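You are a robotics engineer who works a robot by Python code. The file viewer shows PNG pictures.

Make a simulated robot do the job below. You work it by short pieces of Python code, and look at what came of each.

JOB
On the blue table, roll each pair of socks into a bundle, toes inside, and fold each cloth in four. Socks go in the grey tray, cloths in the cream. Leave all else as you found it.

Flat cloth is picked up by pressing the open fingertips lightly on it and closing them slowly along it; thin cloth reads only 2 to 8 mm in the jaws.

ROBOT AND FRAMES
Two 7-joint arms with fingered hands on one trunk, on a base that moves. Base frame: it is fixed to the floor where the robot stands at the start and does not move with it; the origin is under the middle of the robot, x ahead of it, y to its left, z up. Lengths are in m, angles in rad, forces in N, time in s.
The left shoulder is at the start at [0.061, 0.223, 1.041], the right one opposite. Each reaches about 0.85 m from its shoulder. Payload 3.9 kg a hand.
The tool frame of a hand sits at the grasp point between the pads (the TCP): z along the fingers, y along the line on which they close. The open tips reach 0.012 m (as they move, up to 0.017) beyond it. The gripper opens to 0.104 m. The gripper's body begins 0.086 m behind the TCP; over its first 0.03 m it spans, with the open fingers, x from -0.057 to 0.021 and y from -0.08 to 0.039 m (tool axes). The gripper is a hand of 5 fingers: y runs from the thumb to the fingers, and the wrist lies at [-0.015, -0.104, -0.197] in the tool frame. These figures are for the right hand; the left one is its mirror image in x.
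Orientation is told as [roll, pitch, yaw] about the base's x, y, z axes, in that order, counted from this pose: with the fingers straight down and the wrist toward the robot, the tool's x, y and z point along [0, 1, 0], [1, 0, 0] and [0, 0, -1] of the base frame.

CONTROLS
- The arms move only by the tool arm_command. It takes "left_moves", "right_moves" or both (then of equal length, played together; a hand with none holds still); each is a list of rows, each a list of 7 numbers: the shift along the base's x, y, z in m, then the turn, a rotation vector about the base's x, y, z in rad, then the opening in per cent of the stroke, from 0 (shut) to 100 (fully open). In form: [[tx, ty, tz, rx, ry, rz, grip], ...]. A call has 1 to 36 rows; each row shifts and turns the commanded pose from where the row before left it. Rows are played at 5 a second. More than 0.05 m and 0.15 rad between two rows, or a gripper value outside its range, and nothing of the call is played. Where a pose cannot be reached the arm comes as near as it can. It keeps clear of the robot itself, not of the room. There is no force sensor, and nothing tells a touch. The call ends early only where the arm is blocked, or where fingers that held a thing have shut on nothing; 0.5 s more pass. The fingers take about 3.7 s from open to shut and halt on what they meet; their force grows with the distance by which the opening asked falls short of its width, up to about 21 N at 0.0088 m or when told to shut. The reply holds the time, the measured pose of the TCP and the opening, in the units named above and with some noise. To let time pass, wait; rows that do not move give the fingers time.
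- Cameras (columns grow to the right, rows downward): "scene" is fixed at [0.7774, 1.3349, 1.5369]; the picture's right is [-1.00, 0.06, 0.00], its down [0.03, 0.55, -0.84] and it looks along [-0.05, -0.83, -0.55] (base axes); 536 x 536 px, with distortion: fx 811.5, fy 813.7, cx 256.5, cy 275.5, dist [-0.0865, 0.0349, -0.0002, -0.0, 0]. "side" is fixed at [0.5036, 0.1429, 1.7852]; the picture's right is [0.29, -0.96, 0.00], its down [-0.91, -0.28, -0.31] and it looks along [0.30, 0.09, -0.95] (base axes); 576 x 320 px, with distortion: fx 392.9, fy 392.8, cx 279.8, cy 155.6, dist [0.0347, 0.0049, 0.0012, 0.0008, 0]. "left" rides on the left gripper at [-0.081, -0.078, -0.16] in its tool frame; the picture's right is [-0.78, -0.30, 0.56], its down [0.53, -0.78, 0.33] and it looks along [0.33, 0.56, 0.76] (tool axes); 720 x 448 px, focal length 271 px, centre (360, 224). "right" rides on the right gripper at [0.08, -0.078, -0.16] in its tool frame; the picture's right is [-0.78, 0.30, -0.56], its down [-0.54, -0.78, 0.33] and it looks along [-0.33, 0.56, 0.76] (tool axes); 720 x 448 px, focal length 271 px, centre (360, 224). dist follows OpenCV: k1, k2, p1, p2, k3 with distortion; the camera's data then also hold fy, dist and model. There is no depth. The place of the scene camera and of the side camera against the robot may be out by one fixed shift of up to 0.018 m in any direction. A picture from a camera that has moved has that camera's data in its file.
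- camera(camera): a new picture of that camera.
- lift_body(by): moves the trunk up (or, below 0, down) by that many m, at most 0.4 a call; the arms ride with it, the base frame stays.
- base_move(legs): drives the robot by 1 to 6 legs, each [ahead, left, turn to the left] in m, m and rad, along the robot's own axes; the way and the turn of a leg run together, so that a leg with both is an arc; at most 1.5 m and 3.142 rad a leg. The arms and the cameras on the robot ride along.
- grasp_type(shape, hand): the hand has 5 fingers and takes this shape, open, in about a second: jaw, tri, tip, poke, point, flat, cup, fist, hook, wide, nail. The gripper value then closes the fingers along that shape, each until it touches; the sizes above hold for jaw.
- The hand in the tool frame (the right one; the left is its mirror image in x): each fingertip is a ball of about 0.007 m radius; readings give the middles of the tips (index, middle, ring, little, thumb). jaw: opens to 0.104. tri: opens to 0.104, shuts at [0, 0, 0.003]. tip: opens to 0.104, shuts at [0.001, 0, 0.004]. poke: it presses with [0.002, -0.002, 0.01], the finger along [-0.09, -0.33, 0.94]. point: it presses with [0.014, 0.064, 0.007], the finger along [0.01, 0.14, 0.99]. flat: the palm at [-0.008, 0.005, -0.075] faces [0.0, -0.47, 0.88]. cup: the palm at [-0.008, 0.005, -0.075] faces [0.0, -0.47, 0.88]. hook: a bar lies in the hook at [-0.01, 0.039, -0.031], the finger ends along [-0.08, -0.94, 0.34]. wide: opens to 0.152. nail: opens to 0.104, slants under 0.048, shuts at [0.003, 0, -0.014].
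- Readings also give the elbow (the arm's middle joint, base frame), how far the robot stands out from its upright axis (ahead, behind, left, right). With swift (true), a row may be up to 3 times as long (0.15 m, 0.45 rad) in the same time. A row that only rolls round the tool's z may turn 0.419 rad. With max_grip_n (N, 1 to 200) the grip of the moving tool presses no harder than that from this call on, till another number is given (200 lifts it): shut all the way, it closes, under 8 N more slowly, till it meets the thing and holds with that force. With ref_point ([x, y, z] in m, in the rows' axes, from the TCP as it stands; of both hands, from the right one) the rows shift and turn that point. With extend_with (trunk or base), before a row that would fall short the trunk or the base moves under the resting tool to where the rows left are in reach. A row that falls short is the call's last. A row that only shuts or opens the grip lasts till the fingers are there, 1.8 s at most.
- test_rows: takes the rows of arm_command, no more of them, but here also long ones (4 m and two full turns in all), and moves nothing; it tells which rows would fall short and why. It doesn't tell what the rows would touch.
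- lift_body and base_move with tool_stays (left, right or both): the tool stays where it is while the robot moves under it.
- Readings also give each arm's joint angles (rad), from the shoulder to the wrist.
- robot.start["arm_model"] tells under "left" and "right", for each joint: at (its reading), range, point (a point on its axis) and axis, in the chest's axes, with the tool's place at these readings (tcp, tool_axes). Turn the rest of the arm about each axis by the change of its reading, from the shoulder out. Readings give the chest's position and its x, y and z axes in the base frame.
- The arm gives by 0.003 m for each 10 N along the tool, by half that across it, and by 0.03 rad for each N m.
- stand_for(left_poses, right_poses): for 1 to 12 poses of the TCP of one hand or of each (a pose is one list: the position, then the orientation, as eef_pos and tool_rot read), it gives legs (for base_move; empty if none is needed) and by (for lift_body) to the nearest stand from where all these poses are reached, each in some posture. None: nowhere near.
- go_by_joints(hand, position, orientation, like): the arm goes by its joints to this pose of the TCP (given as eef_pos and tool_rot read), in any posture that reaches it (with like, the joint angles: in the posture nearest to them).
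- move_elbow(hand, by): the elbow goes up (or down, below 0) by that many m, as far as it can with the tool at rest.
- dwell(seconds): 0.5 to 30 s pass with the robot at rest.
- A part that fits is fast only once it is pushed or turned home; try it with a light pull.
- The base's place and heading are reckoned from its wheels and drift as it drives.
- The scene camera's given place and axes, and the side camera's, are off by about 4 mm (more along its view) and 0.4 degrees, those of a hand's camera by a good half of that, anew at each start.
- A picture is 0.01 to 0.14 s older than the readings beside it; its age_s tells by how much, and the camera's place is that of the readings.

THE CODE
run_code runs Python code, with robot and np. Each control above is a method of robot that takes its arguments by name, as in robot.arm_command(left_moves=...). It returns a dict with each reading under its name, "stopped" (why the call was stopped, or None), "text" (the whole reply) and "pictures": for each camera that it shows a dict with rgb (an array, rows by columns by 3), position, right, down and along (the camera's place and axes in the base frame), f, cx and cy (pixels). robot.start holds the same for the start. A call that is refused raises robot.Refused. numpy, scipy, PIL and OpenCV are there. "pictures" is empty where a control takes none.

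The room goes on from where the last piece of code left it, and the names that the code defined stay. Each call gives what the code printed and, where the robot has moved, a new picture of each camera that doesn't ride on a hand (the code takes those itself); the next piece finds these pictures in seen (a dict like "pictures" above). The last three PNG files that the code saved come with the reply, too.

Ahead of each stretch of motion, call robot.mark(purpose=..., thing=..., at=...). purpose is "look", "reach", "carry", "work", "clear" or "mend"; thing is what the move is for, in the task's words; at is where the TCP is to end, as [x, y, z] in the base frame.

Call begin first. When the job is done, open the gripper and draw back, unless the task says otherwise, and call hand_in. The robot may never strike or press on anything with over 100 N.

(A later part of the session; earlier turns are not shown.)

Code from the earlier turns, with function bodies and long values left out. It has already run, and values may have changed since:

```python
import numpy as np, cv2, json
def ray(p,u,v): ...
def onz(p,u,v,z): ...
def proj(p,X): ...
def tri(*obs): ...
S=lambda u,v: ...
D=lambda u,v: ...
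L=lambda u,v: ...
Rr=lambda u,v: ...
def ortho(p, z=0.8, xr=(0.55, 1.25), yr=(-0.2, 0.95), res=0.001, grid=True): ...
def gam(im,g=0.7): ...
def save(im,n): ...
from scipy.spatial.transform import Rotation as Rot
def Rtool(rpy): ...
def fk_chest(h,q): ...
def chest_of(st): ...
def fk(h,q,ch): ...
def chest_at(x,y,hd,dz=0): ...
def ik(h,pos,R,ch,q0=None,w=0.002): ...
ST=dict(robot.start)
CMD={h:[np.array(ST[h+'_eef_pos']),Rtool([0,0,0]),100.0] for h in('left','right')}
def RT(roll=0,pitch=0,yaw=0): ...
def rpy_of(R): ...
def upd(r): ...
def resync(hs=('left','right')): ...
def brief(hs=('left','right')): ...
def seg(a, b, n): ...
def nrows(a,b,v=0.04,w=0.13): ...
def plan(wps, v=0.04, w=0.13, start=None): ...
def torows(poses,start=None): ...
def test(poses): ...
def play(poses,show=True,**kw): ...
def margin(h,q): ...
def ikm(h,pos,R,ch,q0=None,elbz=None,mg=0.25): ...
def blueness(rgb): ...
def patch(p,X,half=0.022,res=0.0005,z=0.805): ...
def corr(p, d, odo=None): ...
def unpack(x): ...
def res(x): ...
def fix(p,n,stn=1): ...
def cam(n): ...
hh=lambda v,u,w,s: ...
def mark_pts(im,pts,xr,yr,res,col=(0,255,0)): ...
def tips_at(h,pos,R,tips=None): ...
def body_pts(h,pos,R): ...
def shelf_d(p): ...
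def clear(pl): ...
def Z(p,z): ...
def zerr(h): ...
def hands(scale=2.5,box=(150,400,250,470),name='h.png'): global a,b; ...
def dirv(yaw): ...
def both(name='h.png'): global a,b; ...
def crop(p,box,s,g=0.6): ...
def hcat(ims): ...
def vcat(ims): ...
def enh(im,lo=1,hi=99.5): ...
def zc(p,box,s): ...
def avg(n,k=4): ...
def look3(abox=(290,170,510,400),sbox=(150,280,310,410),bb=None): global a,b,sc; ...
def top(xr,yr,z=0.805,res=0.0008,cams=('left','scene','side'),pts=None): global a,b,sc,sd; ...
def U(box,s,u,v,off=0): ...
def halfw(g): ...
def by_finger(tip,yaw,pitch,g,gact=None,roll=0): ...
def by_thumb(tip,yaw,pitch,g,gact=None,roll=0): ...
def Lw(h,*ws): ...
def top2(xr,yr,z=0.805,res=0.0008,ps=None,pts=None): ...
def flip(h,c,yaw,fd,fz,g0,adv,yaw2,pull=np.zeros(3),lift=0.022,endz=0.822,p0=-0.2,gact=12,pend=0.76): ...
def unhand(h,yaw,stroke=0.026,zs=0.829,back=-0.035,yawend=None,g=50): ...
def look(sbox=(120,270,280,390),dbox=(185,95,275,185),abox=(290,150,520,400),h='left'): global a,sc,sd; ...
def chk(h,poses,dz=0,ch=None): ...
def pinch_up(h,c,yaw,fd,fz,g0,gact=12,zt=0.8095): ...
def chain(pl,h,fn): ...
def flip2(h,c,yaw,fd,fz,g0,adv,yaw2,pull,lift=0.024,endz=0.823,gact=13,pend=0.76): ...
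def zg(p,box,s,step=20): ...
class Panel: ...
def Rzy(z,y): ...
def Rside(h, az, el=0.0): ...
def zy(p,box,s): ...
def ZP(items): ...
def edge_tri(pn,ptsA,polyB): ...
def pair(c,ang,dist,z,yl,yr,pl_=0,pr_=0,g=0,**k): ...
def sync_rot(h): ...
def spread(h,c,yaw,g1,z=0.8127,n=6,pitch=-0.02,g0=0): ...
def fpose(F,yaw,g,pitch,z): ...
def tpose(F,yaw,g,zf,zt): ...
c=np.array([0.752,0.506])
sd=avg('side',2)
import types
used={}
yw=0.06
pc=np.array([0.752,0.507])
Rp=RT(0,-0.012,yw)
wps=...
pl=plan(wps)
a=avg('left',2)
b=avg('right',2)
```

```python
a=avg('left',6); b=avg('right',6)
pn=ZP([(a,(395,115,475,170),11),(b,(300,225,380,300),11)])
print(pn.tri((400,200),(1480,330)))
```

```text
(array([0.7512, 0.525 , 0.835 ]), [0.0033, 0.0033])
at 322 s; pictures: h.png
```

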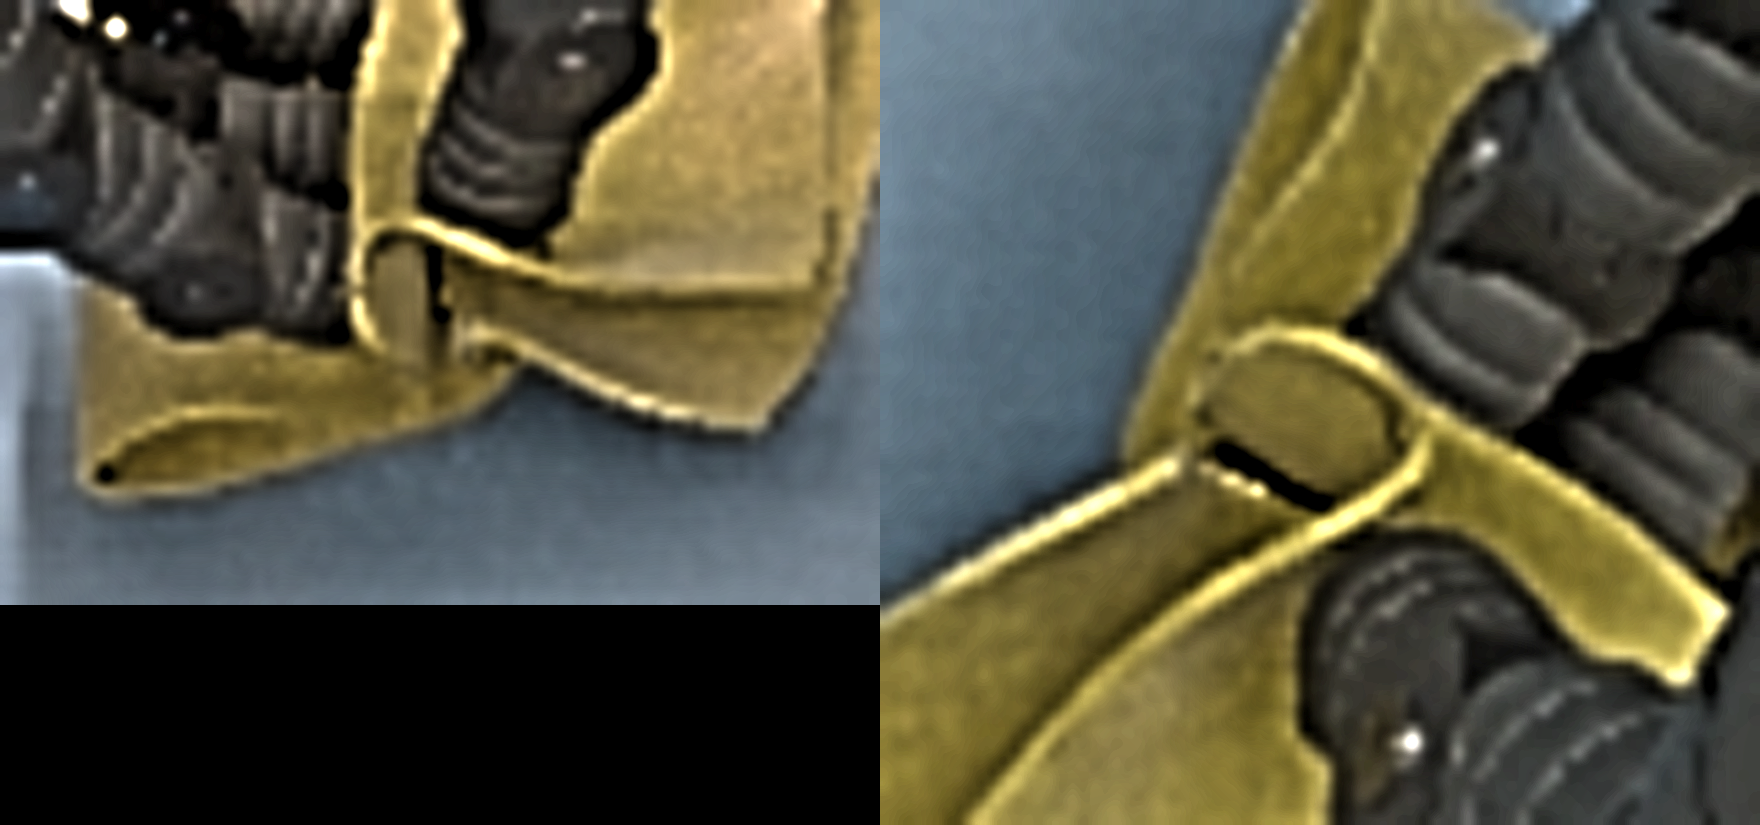

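```python
print('inner crest',pn.tri((460,335),(1188,462)))
print('loop top',pn.tri((400,220),(1425,430)))
print('inner crest further',pn.tri((445,260),(1300,510)))
print('corner C',pn.z((765,430),0.802))
```

```text
inner crest (array([0.7493, 0.5277, 0.8127]), [0.0006, 0.0006])
loop top (array([0.7537, 0.5187, 0.8224]), [0.0007, 0.0007])
inner crest further (array([0.7497, 0.5207, 0.8158]), [0.001, 0.001])
corner C [0.7226 0.5391 0.802 ]
at 322 s; pictures: none, as the robot has not moved
```

```python
wps=Lw('right',((np.array([*pc,0.816]),Rp,0),2),((np.array([pc[0],pc[1]-0.003,0.83]),Rp,0),2),((np.array([pc[0],pc[1]-0.02,0.88]),Rp,0),3))
pl=plan(wps)
robot.mark(purpose='work',thing='yellow cloth',at=[0.752,0.45,1.04])
r=play(pl)
print(ST['right_fingertips'])
a=avg('left',2); b=avg('right',2)
pn=ZP([(a,(330,20,520,220),4),(b,(200,180,460,448),3)])
```

```text
r [0.7523, 0.4865, 0.881] [0.003, -0.012, 0.059] w 0.0097 err mm [ 0.3 -0.5  1. ] er [ 0.003  0.    -0.001] q [1.801, -0.162, -1.489, 1.431, 0.946, -1.58, 1.461] elb [0.618, 0.161, 1.053]
t 323.7 stopped None chest [0.2684, 0.3308, 1.0443]
[[0.0054, 0.0116, 0.0034], [-0.0114, 0.0107, 0.0032], [-0.0284, 0.0078, 0.0012], [-0.0422, 0.0086, -0.0121], [0.0013, -0.0046, 0.001]]
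at 324 s; pictures: scene, side, h.png
```

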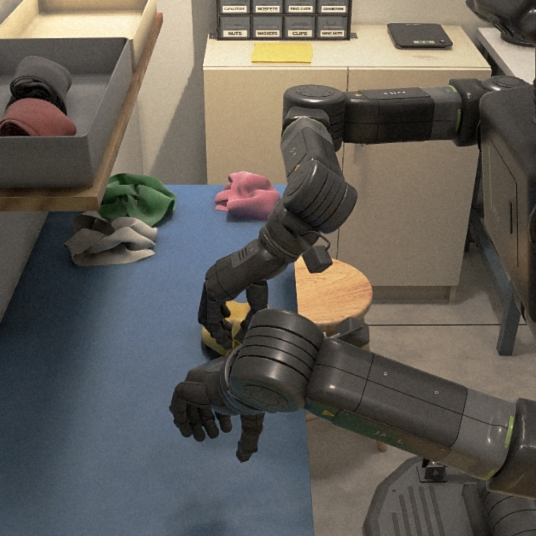

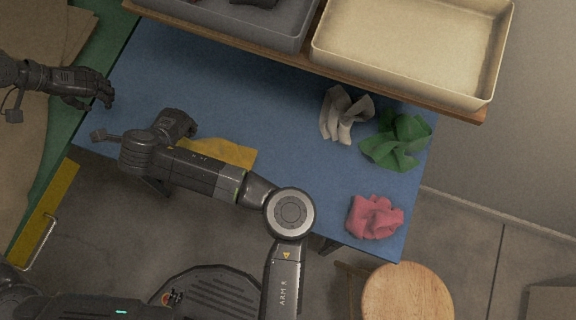

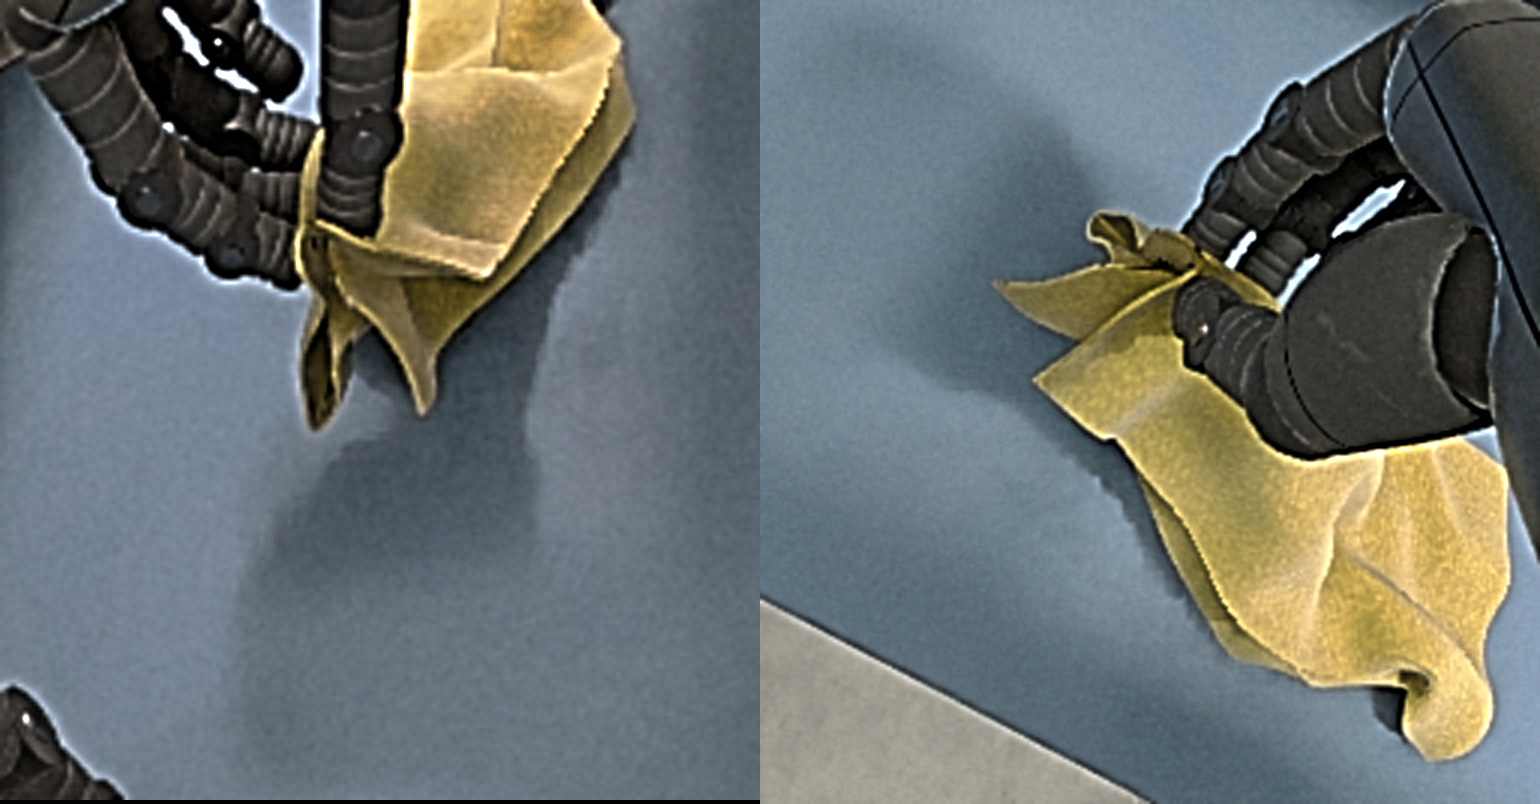

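```python
wps=Lw('right',((np.array([0.752,0.46,0.97]),RT(0,-0.06,0.1),0),3),((np.array([0.752,0.45,1.04]),RT(0,-0.1,0.12),0),3))
pl=plan(wps); r=play(pl)
a=avg('left',2); b=avg('right',2); sc=avg('scene',2)
pn=ZP([(a,(300,0,540,240),3),(b,(200,180,460,448),2.7),(sc,(170,220,290,400),4)])
```

```text
r [0.7526, 0.4505, 1.0403] [0.004, -0.099, 0.113] w 0.0097 err mm [0.6 0.5 0.3] er [ 0.004  0.001 -0.007] q [2.234, -0.033, -1.506, 1.459, 1.312, -1.499, 1.363] elb [0.585, 0.12, 1.191]
t 325.8 stopped None chest [0.2679, 0.3308, 1.0454]
at 327 s; pictures: scene, side, h.png
```

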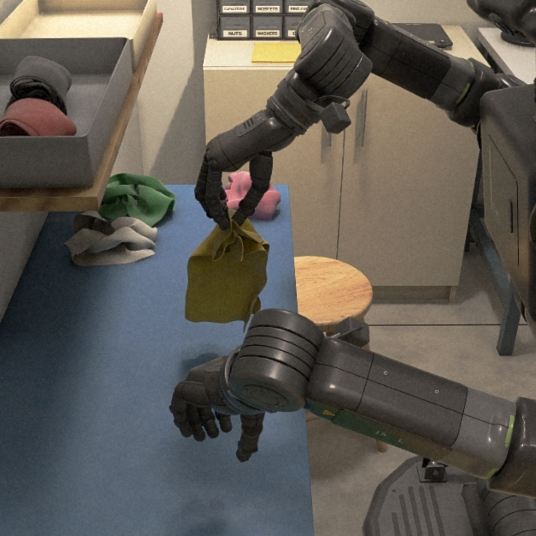

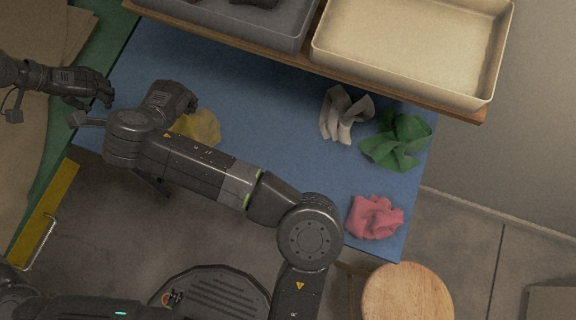

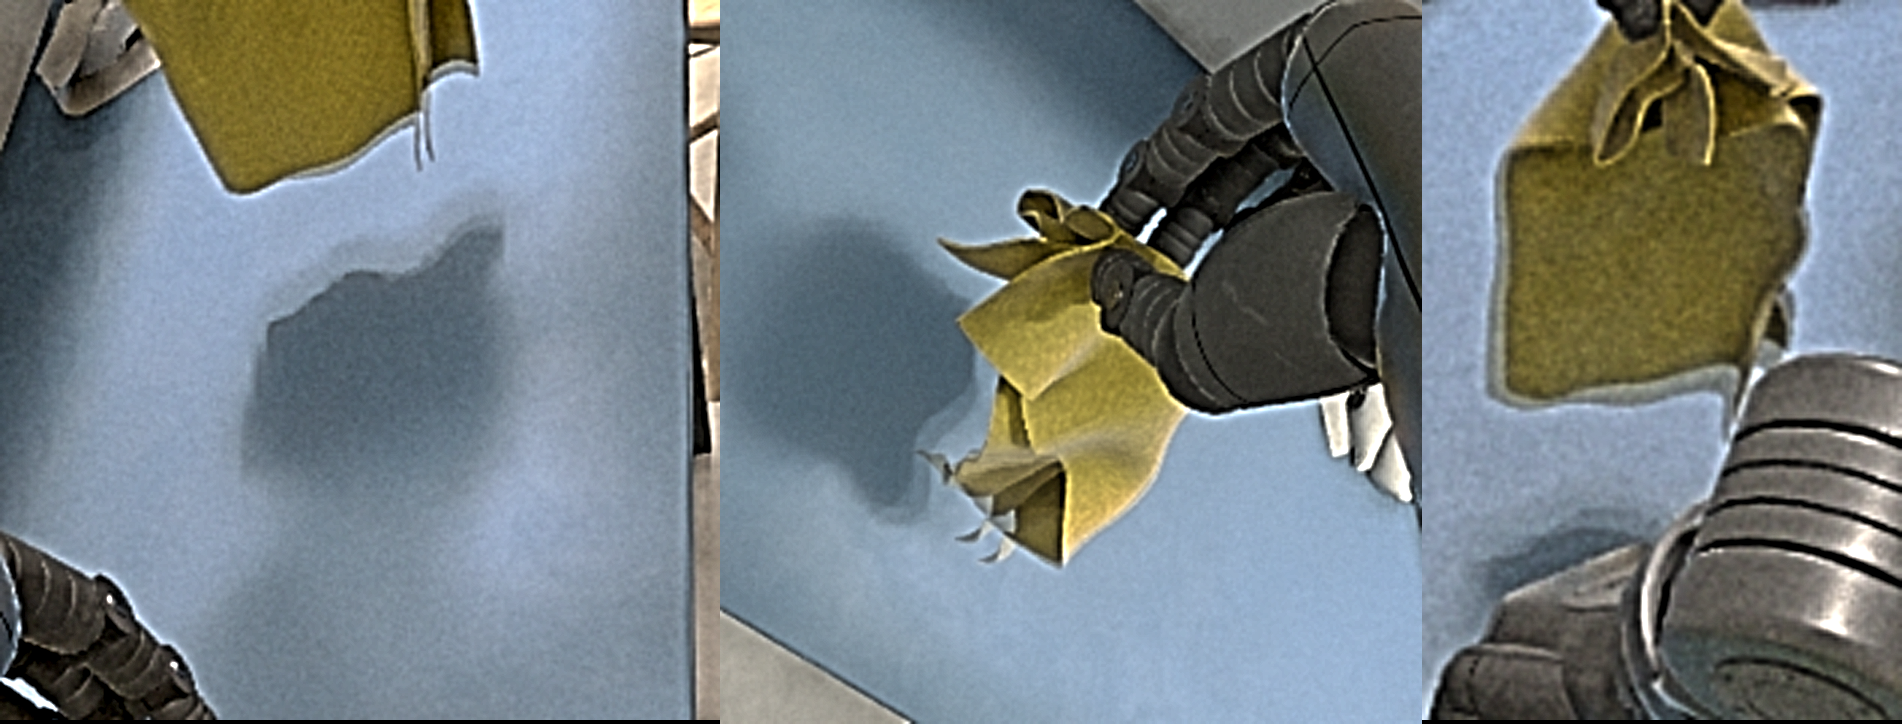

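```python
import time
time.sleep(1.5)
a=avg('left',2); b=avg('right',2); sc=avg('scene',3); sd=avg('side',3)
pn=ZP([(a,(320,0,500,110),3),(b,(240,230,420,420),3.5),(sc,(170,210,290,345),5.5)])
```

```text
at 329 s; pictures: h.png
```

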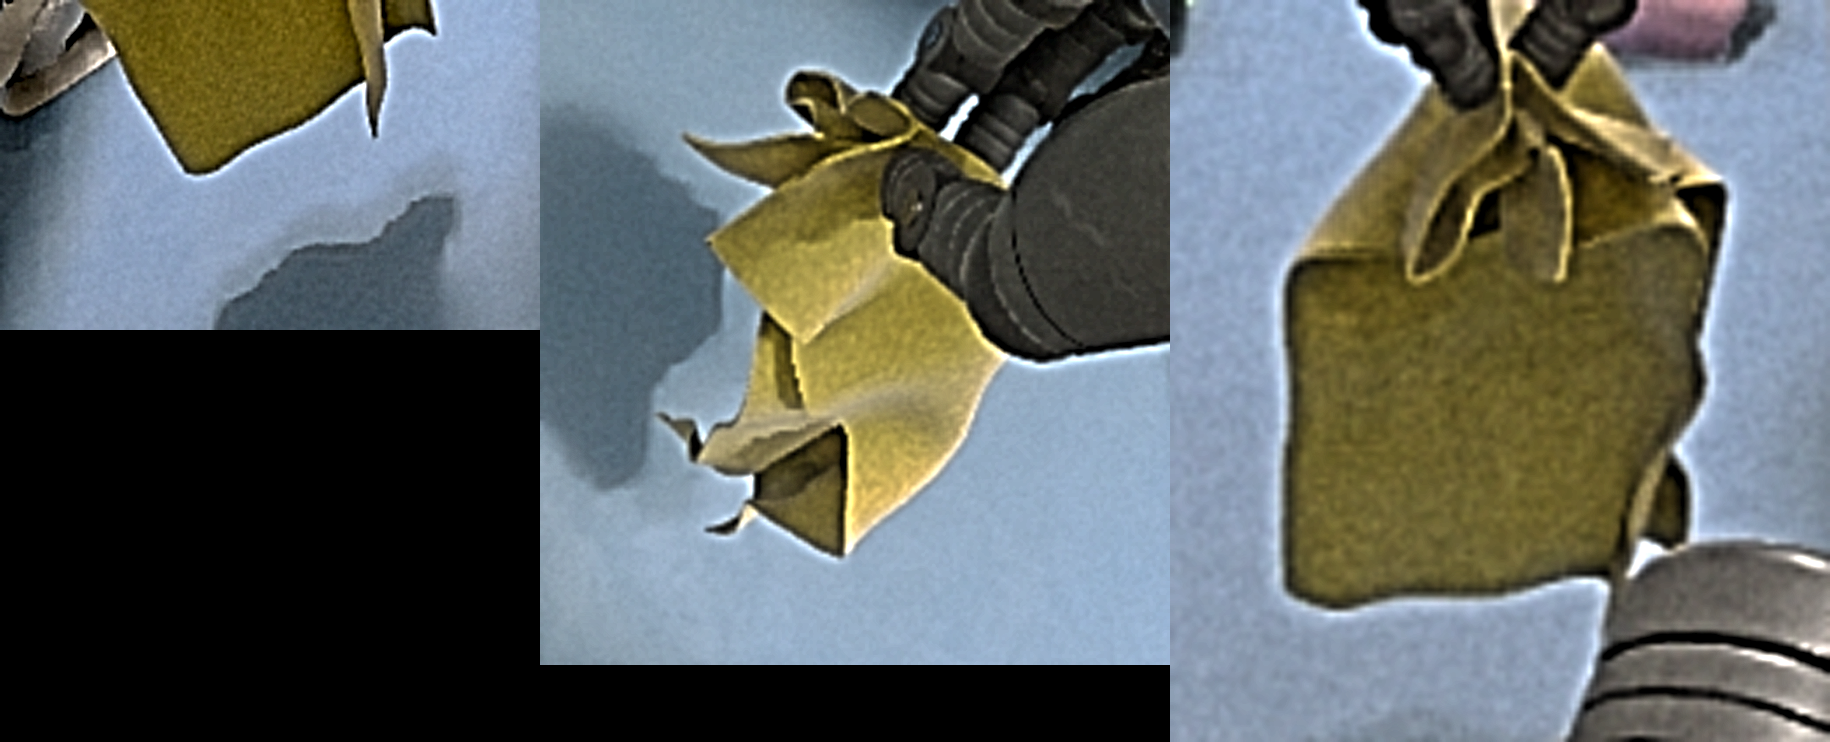

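```python
print('A tip',pn.tri((375,135),(658,412),None))
print('B tip',pn.tri((435,35),(708,530),None))
print('spine bottom',pn.tri((195,175),None,(1305,600)))
print('fin base',pn.tri((362,80),None,(1615,575)))
print('C',pn.tri(None,(683,135),(1563,280)))
print('D',pn.tri(None,(708,240),(1672,182)))
print('spine top',pn.tri(None,(790,85),(1415,280)))
print('top-layer kink',pn.tri(None,(803,345),(1725,185)))
save(zy(sd,(150,80,250,170),8),'o.png')
```

```text
Traceback (most recent call last):
  File "code126", line 1, in <module>
    print('A tip',pn.tri((375,135),(658,412),None))
                  ~~~~~~^^^^^^^^^^^^^^^^^^^^^^^^^^
  File "code84", line 19, in tri
    def tri(s,*uv): return tri(*[s.pt(*x) for x in uv])
                                 ~~~~^^^^
TypeError: Panel.pt() argument after * must be an iterable, not NoneType
at 329 s; pictures: none, as the robot has not moved
```

```python
print('A tip',pn.tri((375,135),(658,412)))
print('B tip',pn.tri((435,35),(708,530)))
print('spine bottom',pn.tri((195,175),(1305,600)))
print('fin base',pn.tri((362,80),(1615,575)))
print('C',pn.tri((683,135),(1563,280)))
print('D',pn.tri((708,240),(1672,182)))
print('spine top',pn.tri((790,85),(1415,280)))
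print('top-layer kink',pn.tri((803,345),(1725,185)))
save(zy(sd,(150,80,250,170),8),'o.png')
```

```text
A tip (array([0.7333, 0.4223, 0.8479]), [0.0001, 0.0001])
B tip (array([0.7109, 0.3887, 0.8511]), [0.0004, 0.0004])
spine bottom (array([0.8089, 0.4041, 0.8542]), [0.0007, 0.0007])
fin base (array([0.73  , 0.4228, 0.8714]), [0.0016, 0.0016])
C (array([0.7441, 0.4912, 1.0045]), [0.0, 0.0])
D (array([0.72  , 0.4797, 1.0229]), [0.001, 0.001])
spine top (array([0.7766, 0.4743, 0.9945]), [0.0008, 0.0008])
top-layer kink (array([0.7119, 0.4518, 1.0092]), [0.0078, 0.0078])
at 329 s; pictures: o.png
```

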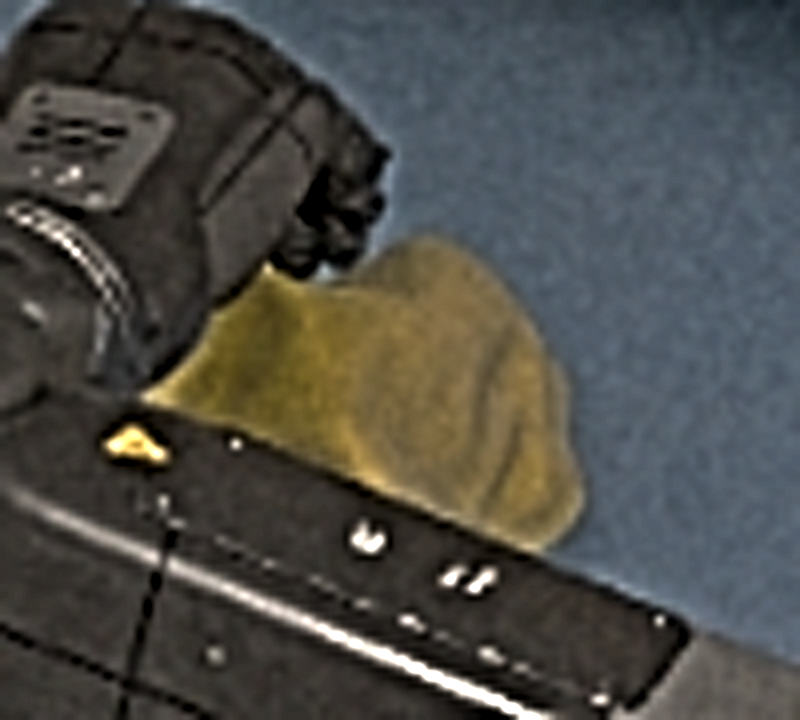

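```python
def RX(roll,pitch,yaw): return Rot.from_rotvec([roll,0,0]).as_matrix()@RT(0,pitch,yaw)
wps=[{'right':(np.array([0.752,0.465,1.026]),RX(0.55,-0.08,0.08),0),'left':(None,None,30),'n':4},
     {'right':(np.array([0.752,0.445,1.003]),RX(0.75,-0.05,0.06),0),'n':2},
     {'right':(np.array([0.752,0.395,0.972]),RX(0.85,-0.03,0.06),0),'n':3},
     {'right':(np.array([0.752,0.305,0.895]),RX(0.9,-0.02,0.06),0),'left':(np.array([0.765,0.58,0.89]),RT(0,-0.02,-0.8),22),'n':5},
     {'right':(np.array([0.752,0.26,0.862]),RX(0.9,-0.02,0.06),0),'left':(np.array([0.765,0.48,0.875]),RT(0,-0.02,-0.5),14),'n':3}]
pl=plan(wps); clear(pl); print(robot.test_rows(**torows(pl))['text'][:200])
```

```text
left rows 18 shelf clearance 0.147 at 14 body over table 0.097
right rows 18 shelf clearance 0.081 at 0 body over table 0.050
every row is in reach
left fingertips at the last pose, as now bent (base frame): [[0.781, 0.464, 0.872], [0.79, 0.478, 0.872], [0.798, 0.493, 0.876], [0.807, 0.504, 0.888], [0.745, 0.49, 0.872]]
righ
at 329 s; pictures: scene, side
```

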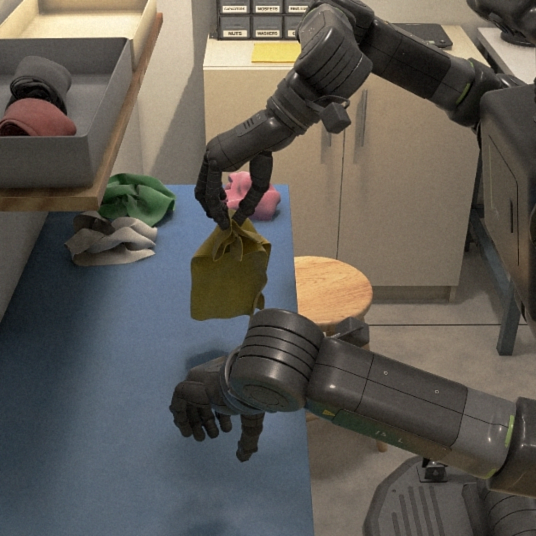

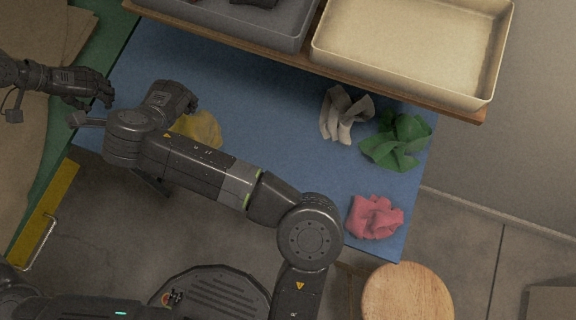

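```python
robot.mark(purpose='mend',thing='yellow cloth',at=[0.752,0.26,0.862])
r=play(pl)
time.sleep(0.5)
a=avg('left',2); b=avg('right',2); sc=avg('scene',3); sd=avg('side',3)
pn=ZP([(a,(330,60,620,330),2.7),(b,(150,130,420,400),2.6),(sc,(170,290,290,400),4)])
top2((0.66,0.86),(0.22,0.50),z=0.803,res=0.0005,ps=(a,b,sd))
```

```text
l [0.7652, 0.4796, 0.8752] [-0.002, -0.021, -0.499] w 0.0138 err mm [ 0.2 -0.4  0.2] er [-0.002  0.     0.001] q [1.503, 0.962, -1.145, 2.054, 1.162, -1.274, 0.614] elb [0.526, 0.798, 0.995]
r [0.7526, 0.2601, 0.8624] [0.897, -0.054, 0.024] w 0.0097 err mm [0.6 0.1 0.4] er [-0.003  0.005  0.002] q [1.515, 0.955, -1.515, 2.072, 0.873, -0.494, 1.66] elb [0.482, -0.162, 0.99]
t 334.1 stopped None chest [0.2682, 0.3284, 1.0446]
at 334 s; pictures: scene, side, h.png, o.png
```

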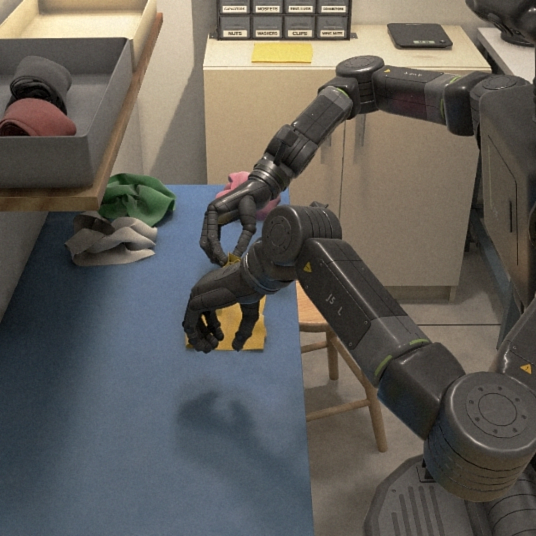

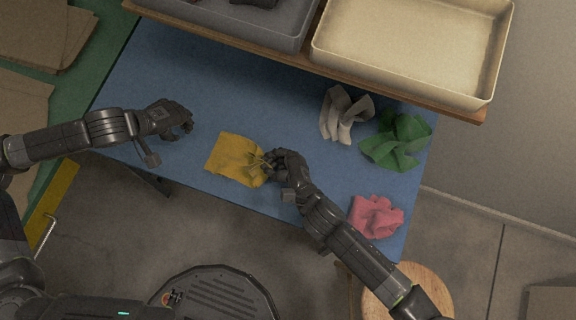

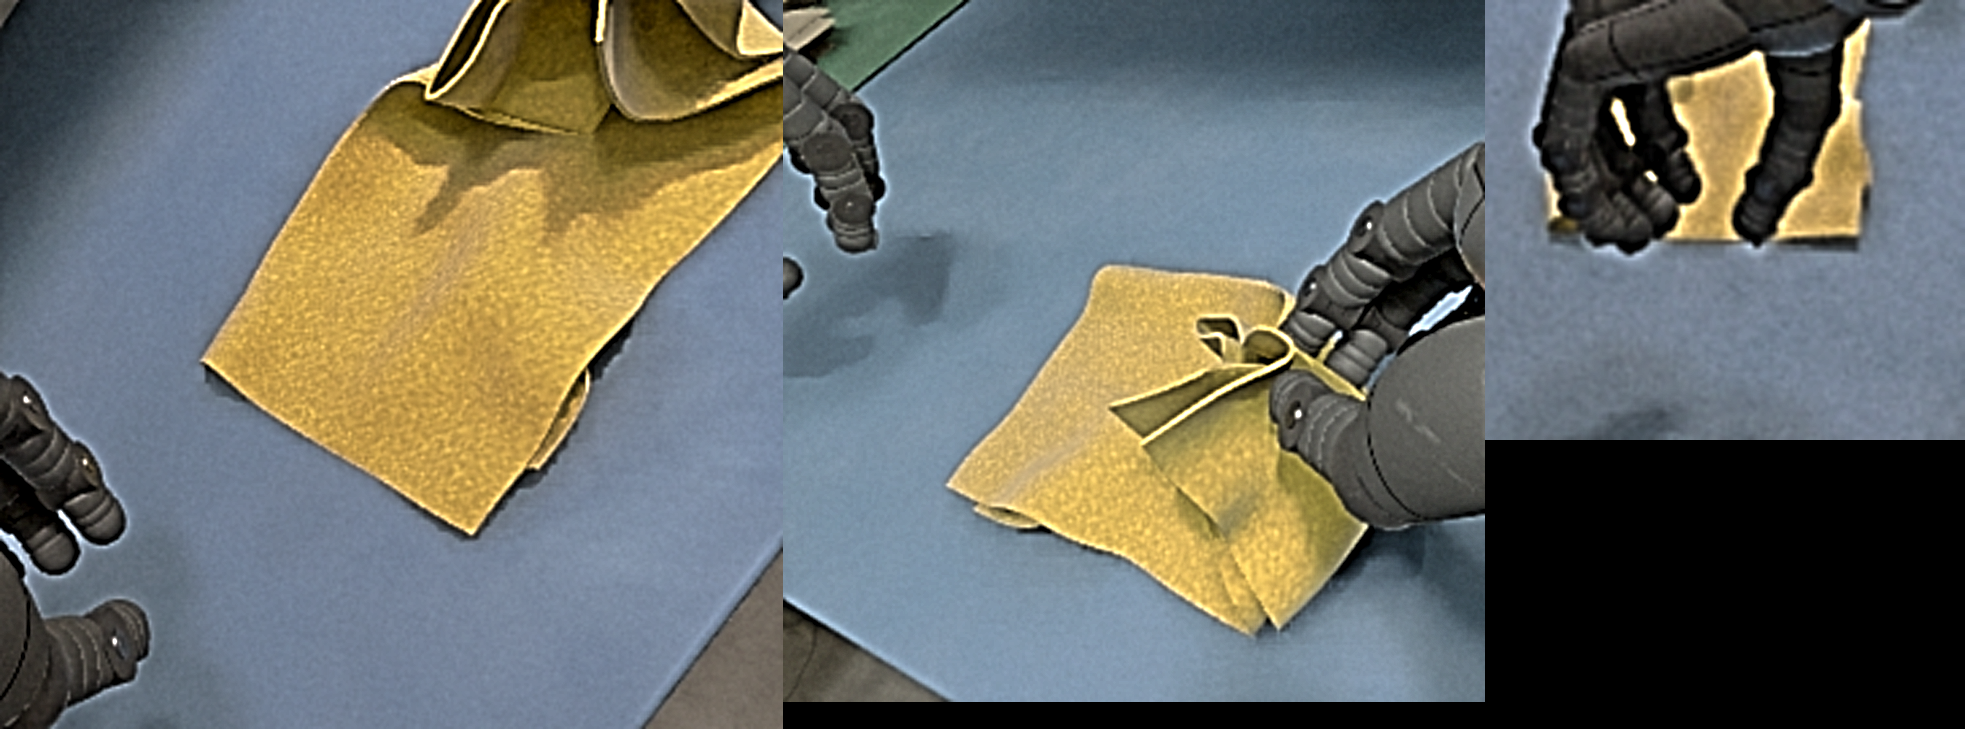

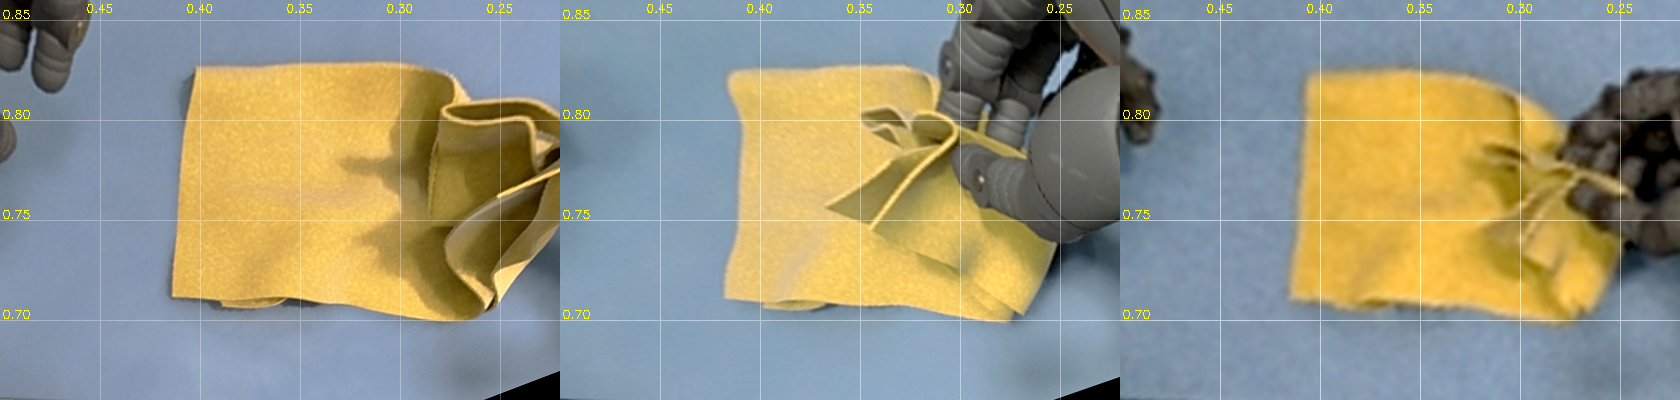

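```python
im1=enh(ortho(sd,1.150,(0.82,1.12),(-0.15,0.27),0.0005)); im2=enh(ortho(sd,1.205,(0.82,1.12),(-0.15,0.27),0.0005))
save(hcat([im1,im2]),'o.png')
for dz in (0.0,0.12,0.2):
    print('dz',dz)
    chk('right',[((0.78,0.19,1.42),RX(0.9,-0.2,0.0)),((0.97,0.19,1.42),RX(0.9,-0.2,0.0)),((0.97,0.18,1.36),RX(0.9,-0.1,0.0)),((0.97,0.07,1.25),RX(0.7,-0.1,0.0)),((0.97,0.15,1.165),RX(0,-0.05,0.0)),((0.97,0.04,1.42),RX(0.9,-0.2,0.0)),((0.97,-0.07,1.25),RX(0.7,-0.1,0.0)),((0.97,0.01,1.165),RX(0,-0.05,0.0))],dz)
```

```text
dz 0.0
  r [0.78 0.19 1.42] [ 0.91 -0.12 -0.16] e 0.0 [ 2.49  0.42 -1.01  0.84  1.63 -1.49  1.05] mg 0.48 elb [ 0.51 -0.03  1.25] sh 0.27
  r [0.97 0.19 1.42] [ 0.91 -0.12 -0.16] e 0.071 [ 2.44  0.09 -0.88  0.13  1.48 -1.19  0.6 ] mg 0.09 elb [0.54 0.08 1.25] sh 0.19
  r [0.97 0.18 1.36] [ 0.9  -0.06 -0.08] e 0.056 [ 2.37  0.12 -0.87  0.13  1.54 -1.26  0.51] mg 0.09 elb [0.55 0.07 1.24] sh 0.15
  r [0.97 0.07 1.25] [ 0.7  -0.08 -0.06] e 0.032 [ 2.27  0.25 -0.89  0.13  1.47 -1.36  0.22] mg 0.1 elb [0.56 0.02 1.21] sh 0.09
  r [0.97  0.15  1.165] [ 0.   -0.05  0.  ] e 0.012 [ 2.25 -0.03 -1.13  0.14  1.13 -1.4   0.12] mg 0.1 elb [0.58 0.12 1.2 ] sh 0.07
  r [0.97 0.04 1.42] [ 0.91 -0.12 -0.16] e 0.092 [ 2.42  0.28 -0.67  0.13  1.31 -1.28  0.43] mg 0.09 elb [0.53 0.01 1.25] sh 0.19
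  r [ 0.97 -0.07  1.25] [ 0.7  -0.08 -0.06] e 0.07 [ 2.25  0.44 -0.67  0.13  1.28 -1.4   0.06] mg 0.09 elb [ 0.55 -0.04  1.2 ] sh 0.10
  r [0.97  0.01  1.165] [ 0.   -0.05  0.  ] e 0.019 [ 2.23  0.17 -0.9   0.13  0.95 -1.4  -0.11] mg 0.1 elb [0.58 0.05 1.2 ] sh 0.07
dz 0.12
  r [0.78 0.19 1.42] [ 0.91 -0.12 -0.16] e 0.0 [ 2.26  0.72 -1.09  1.44  1.65 -1.28  1.28] mg 0.71 elb [ 0.51 -0.11  1.29] sh 0.28
  r [0.97 0.19 1.42] [ 0.91 -0.12 -0.16] e 0.011 [ 2.3   0.1  -0.87  0.14  1.5  -1.2   0.5 ] mg 0.1 elb [0.57 0.07 1.34] sh 0.21
  r [0.97 0.18 1.36] [ 0.9  -0.06 -0.08] e 0.004 [ 2.21  0.13 -0.82  0.16  1.52 -1.26  0.41] mg 0.12 elb [0.58 0.06 1.31] sh 0.17
  r [0.97 0.07 1.25] [ 0.7  -0.08 -0.06] e 0.0 [ 1.97  0.43 -0.87  0.54  1.49 -1.3   0.32] mg 0.5 elb [ 0.58 -0.03  1.23] sh 0.10
  r [0.97  0.15  1.165] [ 0.   -0.05  0.  ] e 0.0 [ 1.97  0.26 -1.22  0.8   1.11 -1.38  0.45] mg 0.63 elb [0.6  0.02 1.23] sh 0.08
  r [0.97 0.04 1.42] [ 0.91 -0.12 -0.16] e 0.035 [ 2.29  0.31 -0.74  0.13  1.44 -1.29  0.31] mg 0.1 elb [0.55 0.   1.33] sh 0.21
  r [ 0.97 -0.07  1.25] [ 0.7  -0.08 -0.06] e 0.03 [ 2.08  0.47 -0.73  0.13  1.42 -1.36 -0.06] mg 0.1 elb [ 0.57 -0.05  1.27] sh 0.11
  r [0.97  0.01  1.165] [ 0.   -0.05  0.  ] e 0.0 [ 1.92  0.43 -1.04  0.71  1.08 -1.38  0.15] mg 0.62 elb [ 0.59 -0.03  1.22] sh 0.07
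dz 0.2
  r [0.78 0.19 1.42] [ 0.91 -0.12 -0.16] e 0.0 [ 2.12  0.86 -1.14  1.7   1.59 -1.13  1.37] mg 0.81 elb [ 0.49 -0.14  1.33] sh 0.30
  r [0.97 0.19 1.42] [ 0.91 -0.12 -0.16] e 0.0 [ 2.09  0.36 -1.12  0.71  1.65 -1.07  0.75] mg 0.68 elb [ 0.58 -0.01  1.35] sh 0.21
  r [0.97 0.18 1.36] [ 0.9  -0.06 -0.08] e 0.0 [ 1.98  0.41 -1.09  0.75  1.72 -1.09  0.65] mg 0.71 elb [ 0.59 -0.02  1.32] sh 0.17
  r [0.97 0.07 1.25] [ 0.7  -0.08 -0.06] e 0.0 [ 1.84  0.6  -1.12  0.82  1.71 -1.1   0.4 ] mg 0.79 elb [ 0.57 -0.08  1.27] sh 0.10
  r [0.97  0.15  1.165] [ 0.   -0.05  0.  ] e 0.0 [ 1.92  0.37 -1.47  0.98  1.22 -1.21  0.61] mg 0.77 elb [ 0.6  -0.01  1.29] sh 0.09
  r [0.97 0.04 1.42] [ 0.91 -0.12 -0.16] e 0.004 [ 2.18  0.35 -0.9   0.15  1.65 -1.27  0.23] mg 0.12 elb [ 0.57 -0.01  1.38] sh 0.22
  r [ 0.97 -0.07  1.25] [ 0.7  -0.08 -0.06] e 0.012 [ 1.96  0.49 -0.88  0.14  1.64 -1.31 -0.15] mg 0.1 elb [ 0.57 -0.05  1.31] sh 0.12
  r [0.97  0.01  1.165] [ 0.   -0.05  0.  ] e 0.0 [ 1.8   0.55 -1.19  0.91  1.15 -1.25  0.28] mg 0.76 elb [ 0.58 -0.07  1.26] sh 0.08
at 334 s; pictures: o.png
```

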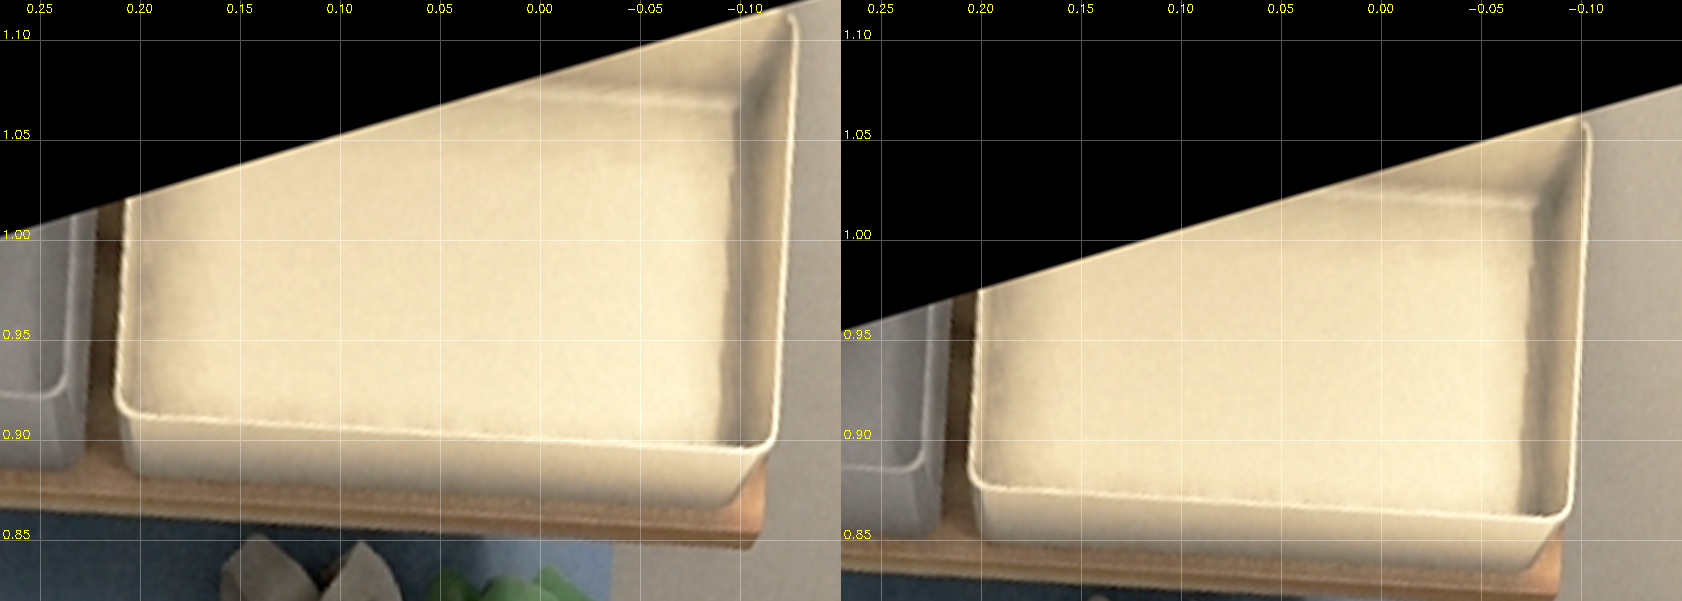

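```python
robot.mark(purpose='carry',thing='yellow cloth',at=[0.965,0.17,1.40])
r=robot.lift_body(by=0.2); upd(r); print(r['stopped']); 
g_={h:CMD[h][2] for h in CMD}
print(robot.test_rows(left_moves=[[0,0,0,0,0,0,14]],right_moves=[[0,0,0,0,0,0,0]])['text'][:500])
for h in CMD: CMD[h][0]=CMD[h][0]+[0,0,0.2]
brief()
wps=Lw('right',((np.array([0.758,0.21,1.30]),RX(0.85,-0.06,0.02),0),6),((np.array([0.79,0.19,1.41]),RX(0.8,-0.1,0.0),0),3),((np.array([0.85,0.185,1.43]),RX(0.8,-0.1,-0.02),0),2),((np.array([0.96,0.18,1.42]),RX(0.8,-0.08,-0.05),0),4),((np.array([0.965,0.18,1.385]),RX(0.8,-0.05,-0.05),0),2))
pl=plan(wps); clear(pl); print(robot.test_rows(**torows(pl))['text'][:200])
```

```text
None
every row is in reach
left fingertips at the last pose, as now bent (base frame): [[0.775, 0.467, 1.072], [0.782, 0.482, 1.072], [0.791, 0.497, 1.076], [0.8, 0.509, 1.088], [0.751, 0.487, 1.072]]
right fingertips at the last pose, as now bent (base frame): [[0.763, 0.266, 1.066], [0.764, 0.256, 1.052], [0.762, 0.243, 1.04], [0.763, 0.225, 1.037], [0.747, 0.261, 1.062]]
l [0.7651, 0.4794, 1.0736] [0.0, -0.023, -0.499] w 0.0138 err mm [ 0.1 -0.6 -1.4] er [-0.001 -0.003  0.001] q [1.098, 0.777, -0.864, 1.854, 1.045, -1.382, 0.417] elb [0.498, 0.759, 1.15]
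r [0.7529, 0.2602, 1.0611] [0.897, -0.061, 0.017] w 0.0097 err mm [ 0.9  0.2 -0.9] er [-0.003 -0.002 -0.005] q [0.939, 0.777, -1.0, 1.862, 1.07, -0.684, 1.183] elb [0.437, -0.121, 1.113]
t 337.2 stopped None chest [0.2159, 0.3307, 1.2501]
right rows 18 shelf clearance 0.058 at 2 body over table 0.285
right hand would fall short: row 15, 16 (row 15: joint 4 at its end (1 is at the shoulder); short by 0.015 m and 0.0 rad; no clear posture reaches the last pose from here; it does with the base 0.1 m
at 338 s; pictures: scene, side
```

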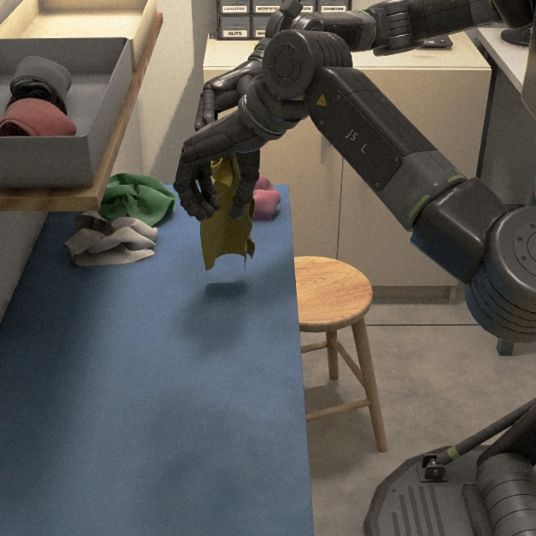

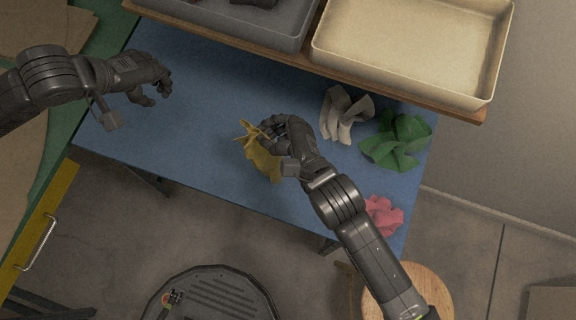

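```python
wps=Lw('right',((np.array([0.758,0.21,1.30]),RT(0.85,-0.15,0.0),0),6),((np.array([0.79,0.19,1.41]),RT(0.8,-0.22,0.0),0),3),((np.array([0.85,0.185,1.43]),RT(0.8,-0.28,-0.02),0),2),((np.array([0.955,0.18,1.42]),RT(0.8,-0.3,-0.05),0),4),((np.array([0.96,0.18,1.385]),RT(0.8,-0.27,-0.05),0),2))
pl=plan(wps); clear(pl); t_=robot.test_rows(**torows(pl))['text']; print(t_[:200])
if t_.startswith('every'):
    r=play(pl); time.sleep(1.0)
    b=avg('right',2); sc=avg('scene',3); sd=avg('side',3)
    pn=ZP([(b,(150,130,520,448),2.2),(sc,(0,0,200,150),3),(sd,(280,0,520,130),2.4)])
```

```text
right rows 18 shelf clearance 0.059 at 2 body over table 0.285
every row is in reach
right fingertips at the last pose, as now bent (base frame): [[0.971, 0.186, 1.39], [0.973, 0.174, 1.379], [0.973, 0.16, 1.367], [0.973, 0.141, 1.367], [0.956, 0.181, 1.384]]
r [0.9621, 0.1803, 1.3844] [0.799, -0.269, -0.052] w 0.0097 err mm [ 2.1  0.3 -0.6] er [-0.001  0.001 -0.002] q [1.784, 0.237, -0.78, 0.492, 1.435, -1.061, 0.328] elb [0.551, 0.028, 1.333]
t 345.1 stopped None chest [0.2171, 0.331, 1.252]
at 347 s; pictures: scene, side, h.png
```

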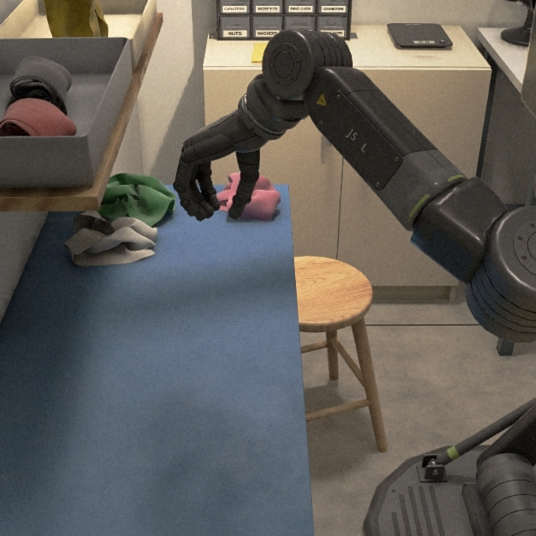

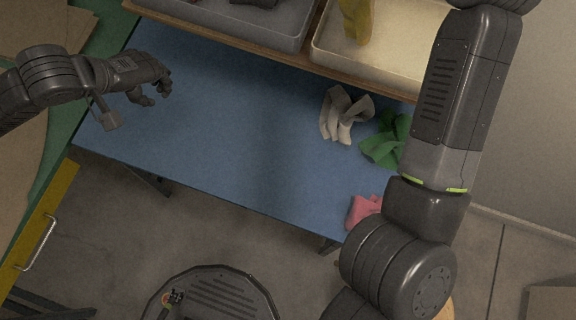

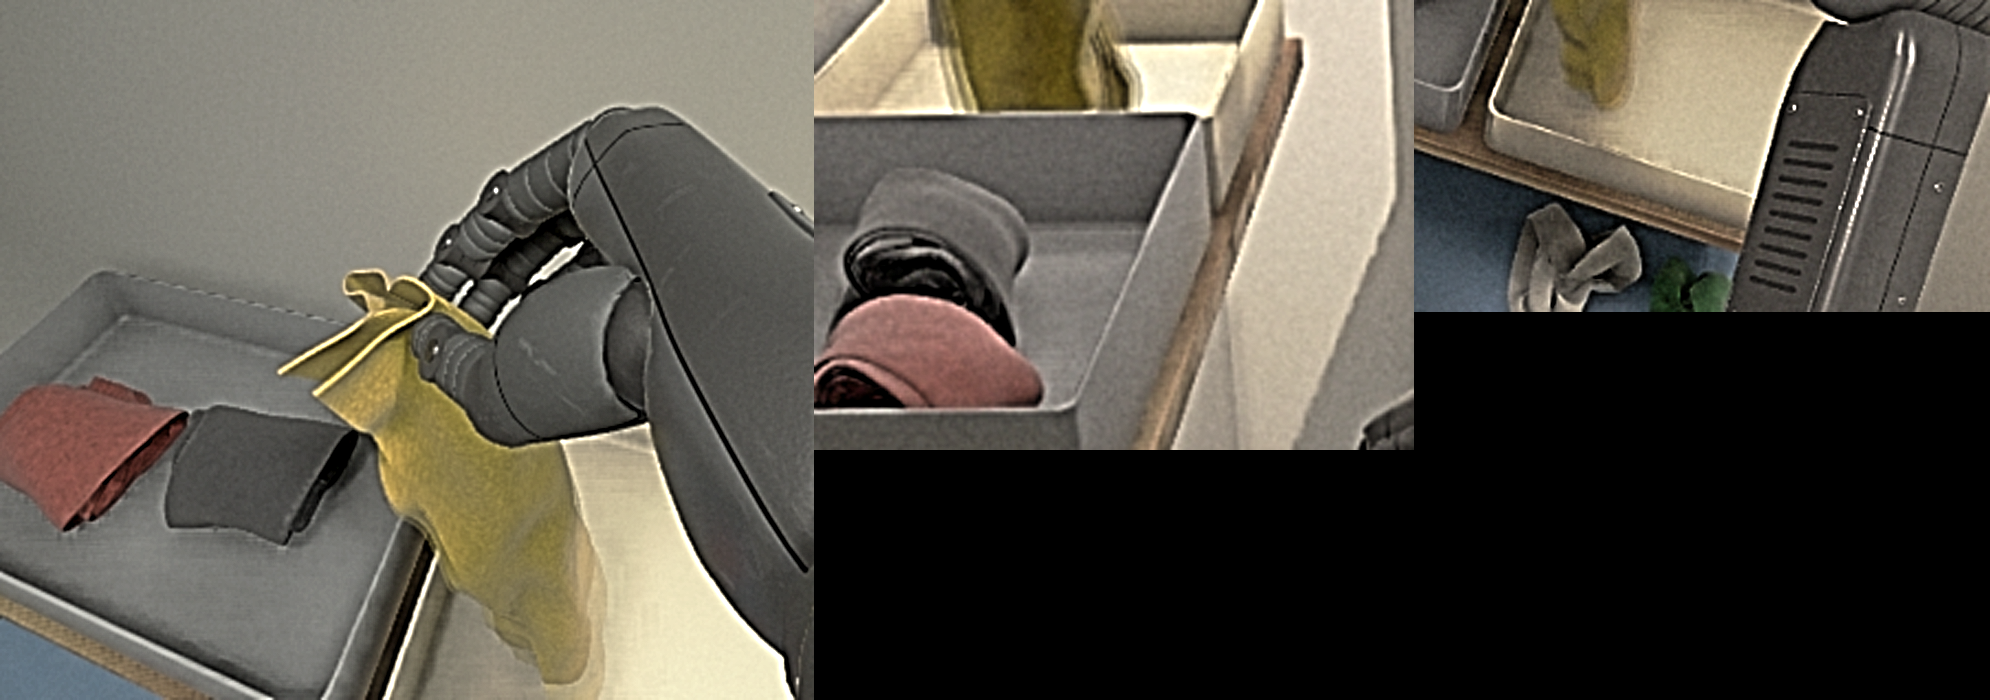

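```python
time.sleep(1.0)
b=cam('right'); sd=cam('side'); sc=cam('scene')
pn=ZP([(b,(300,280,470,448),4),(sd,(310,0,400,70),8),(sc,(20,0,140,60),4)])
```

```text
at 348 s; pictures: h.png
```

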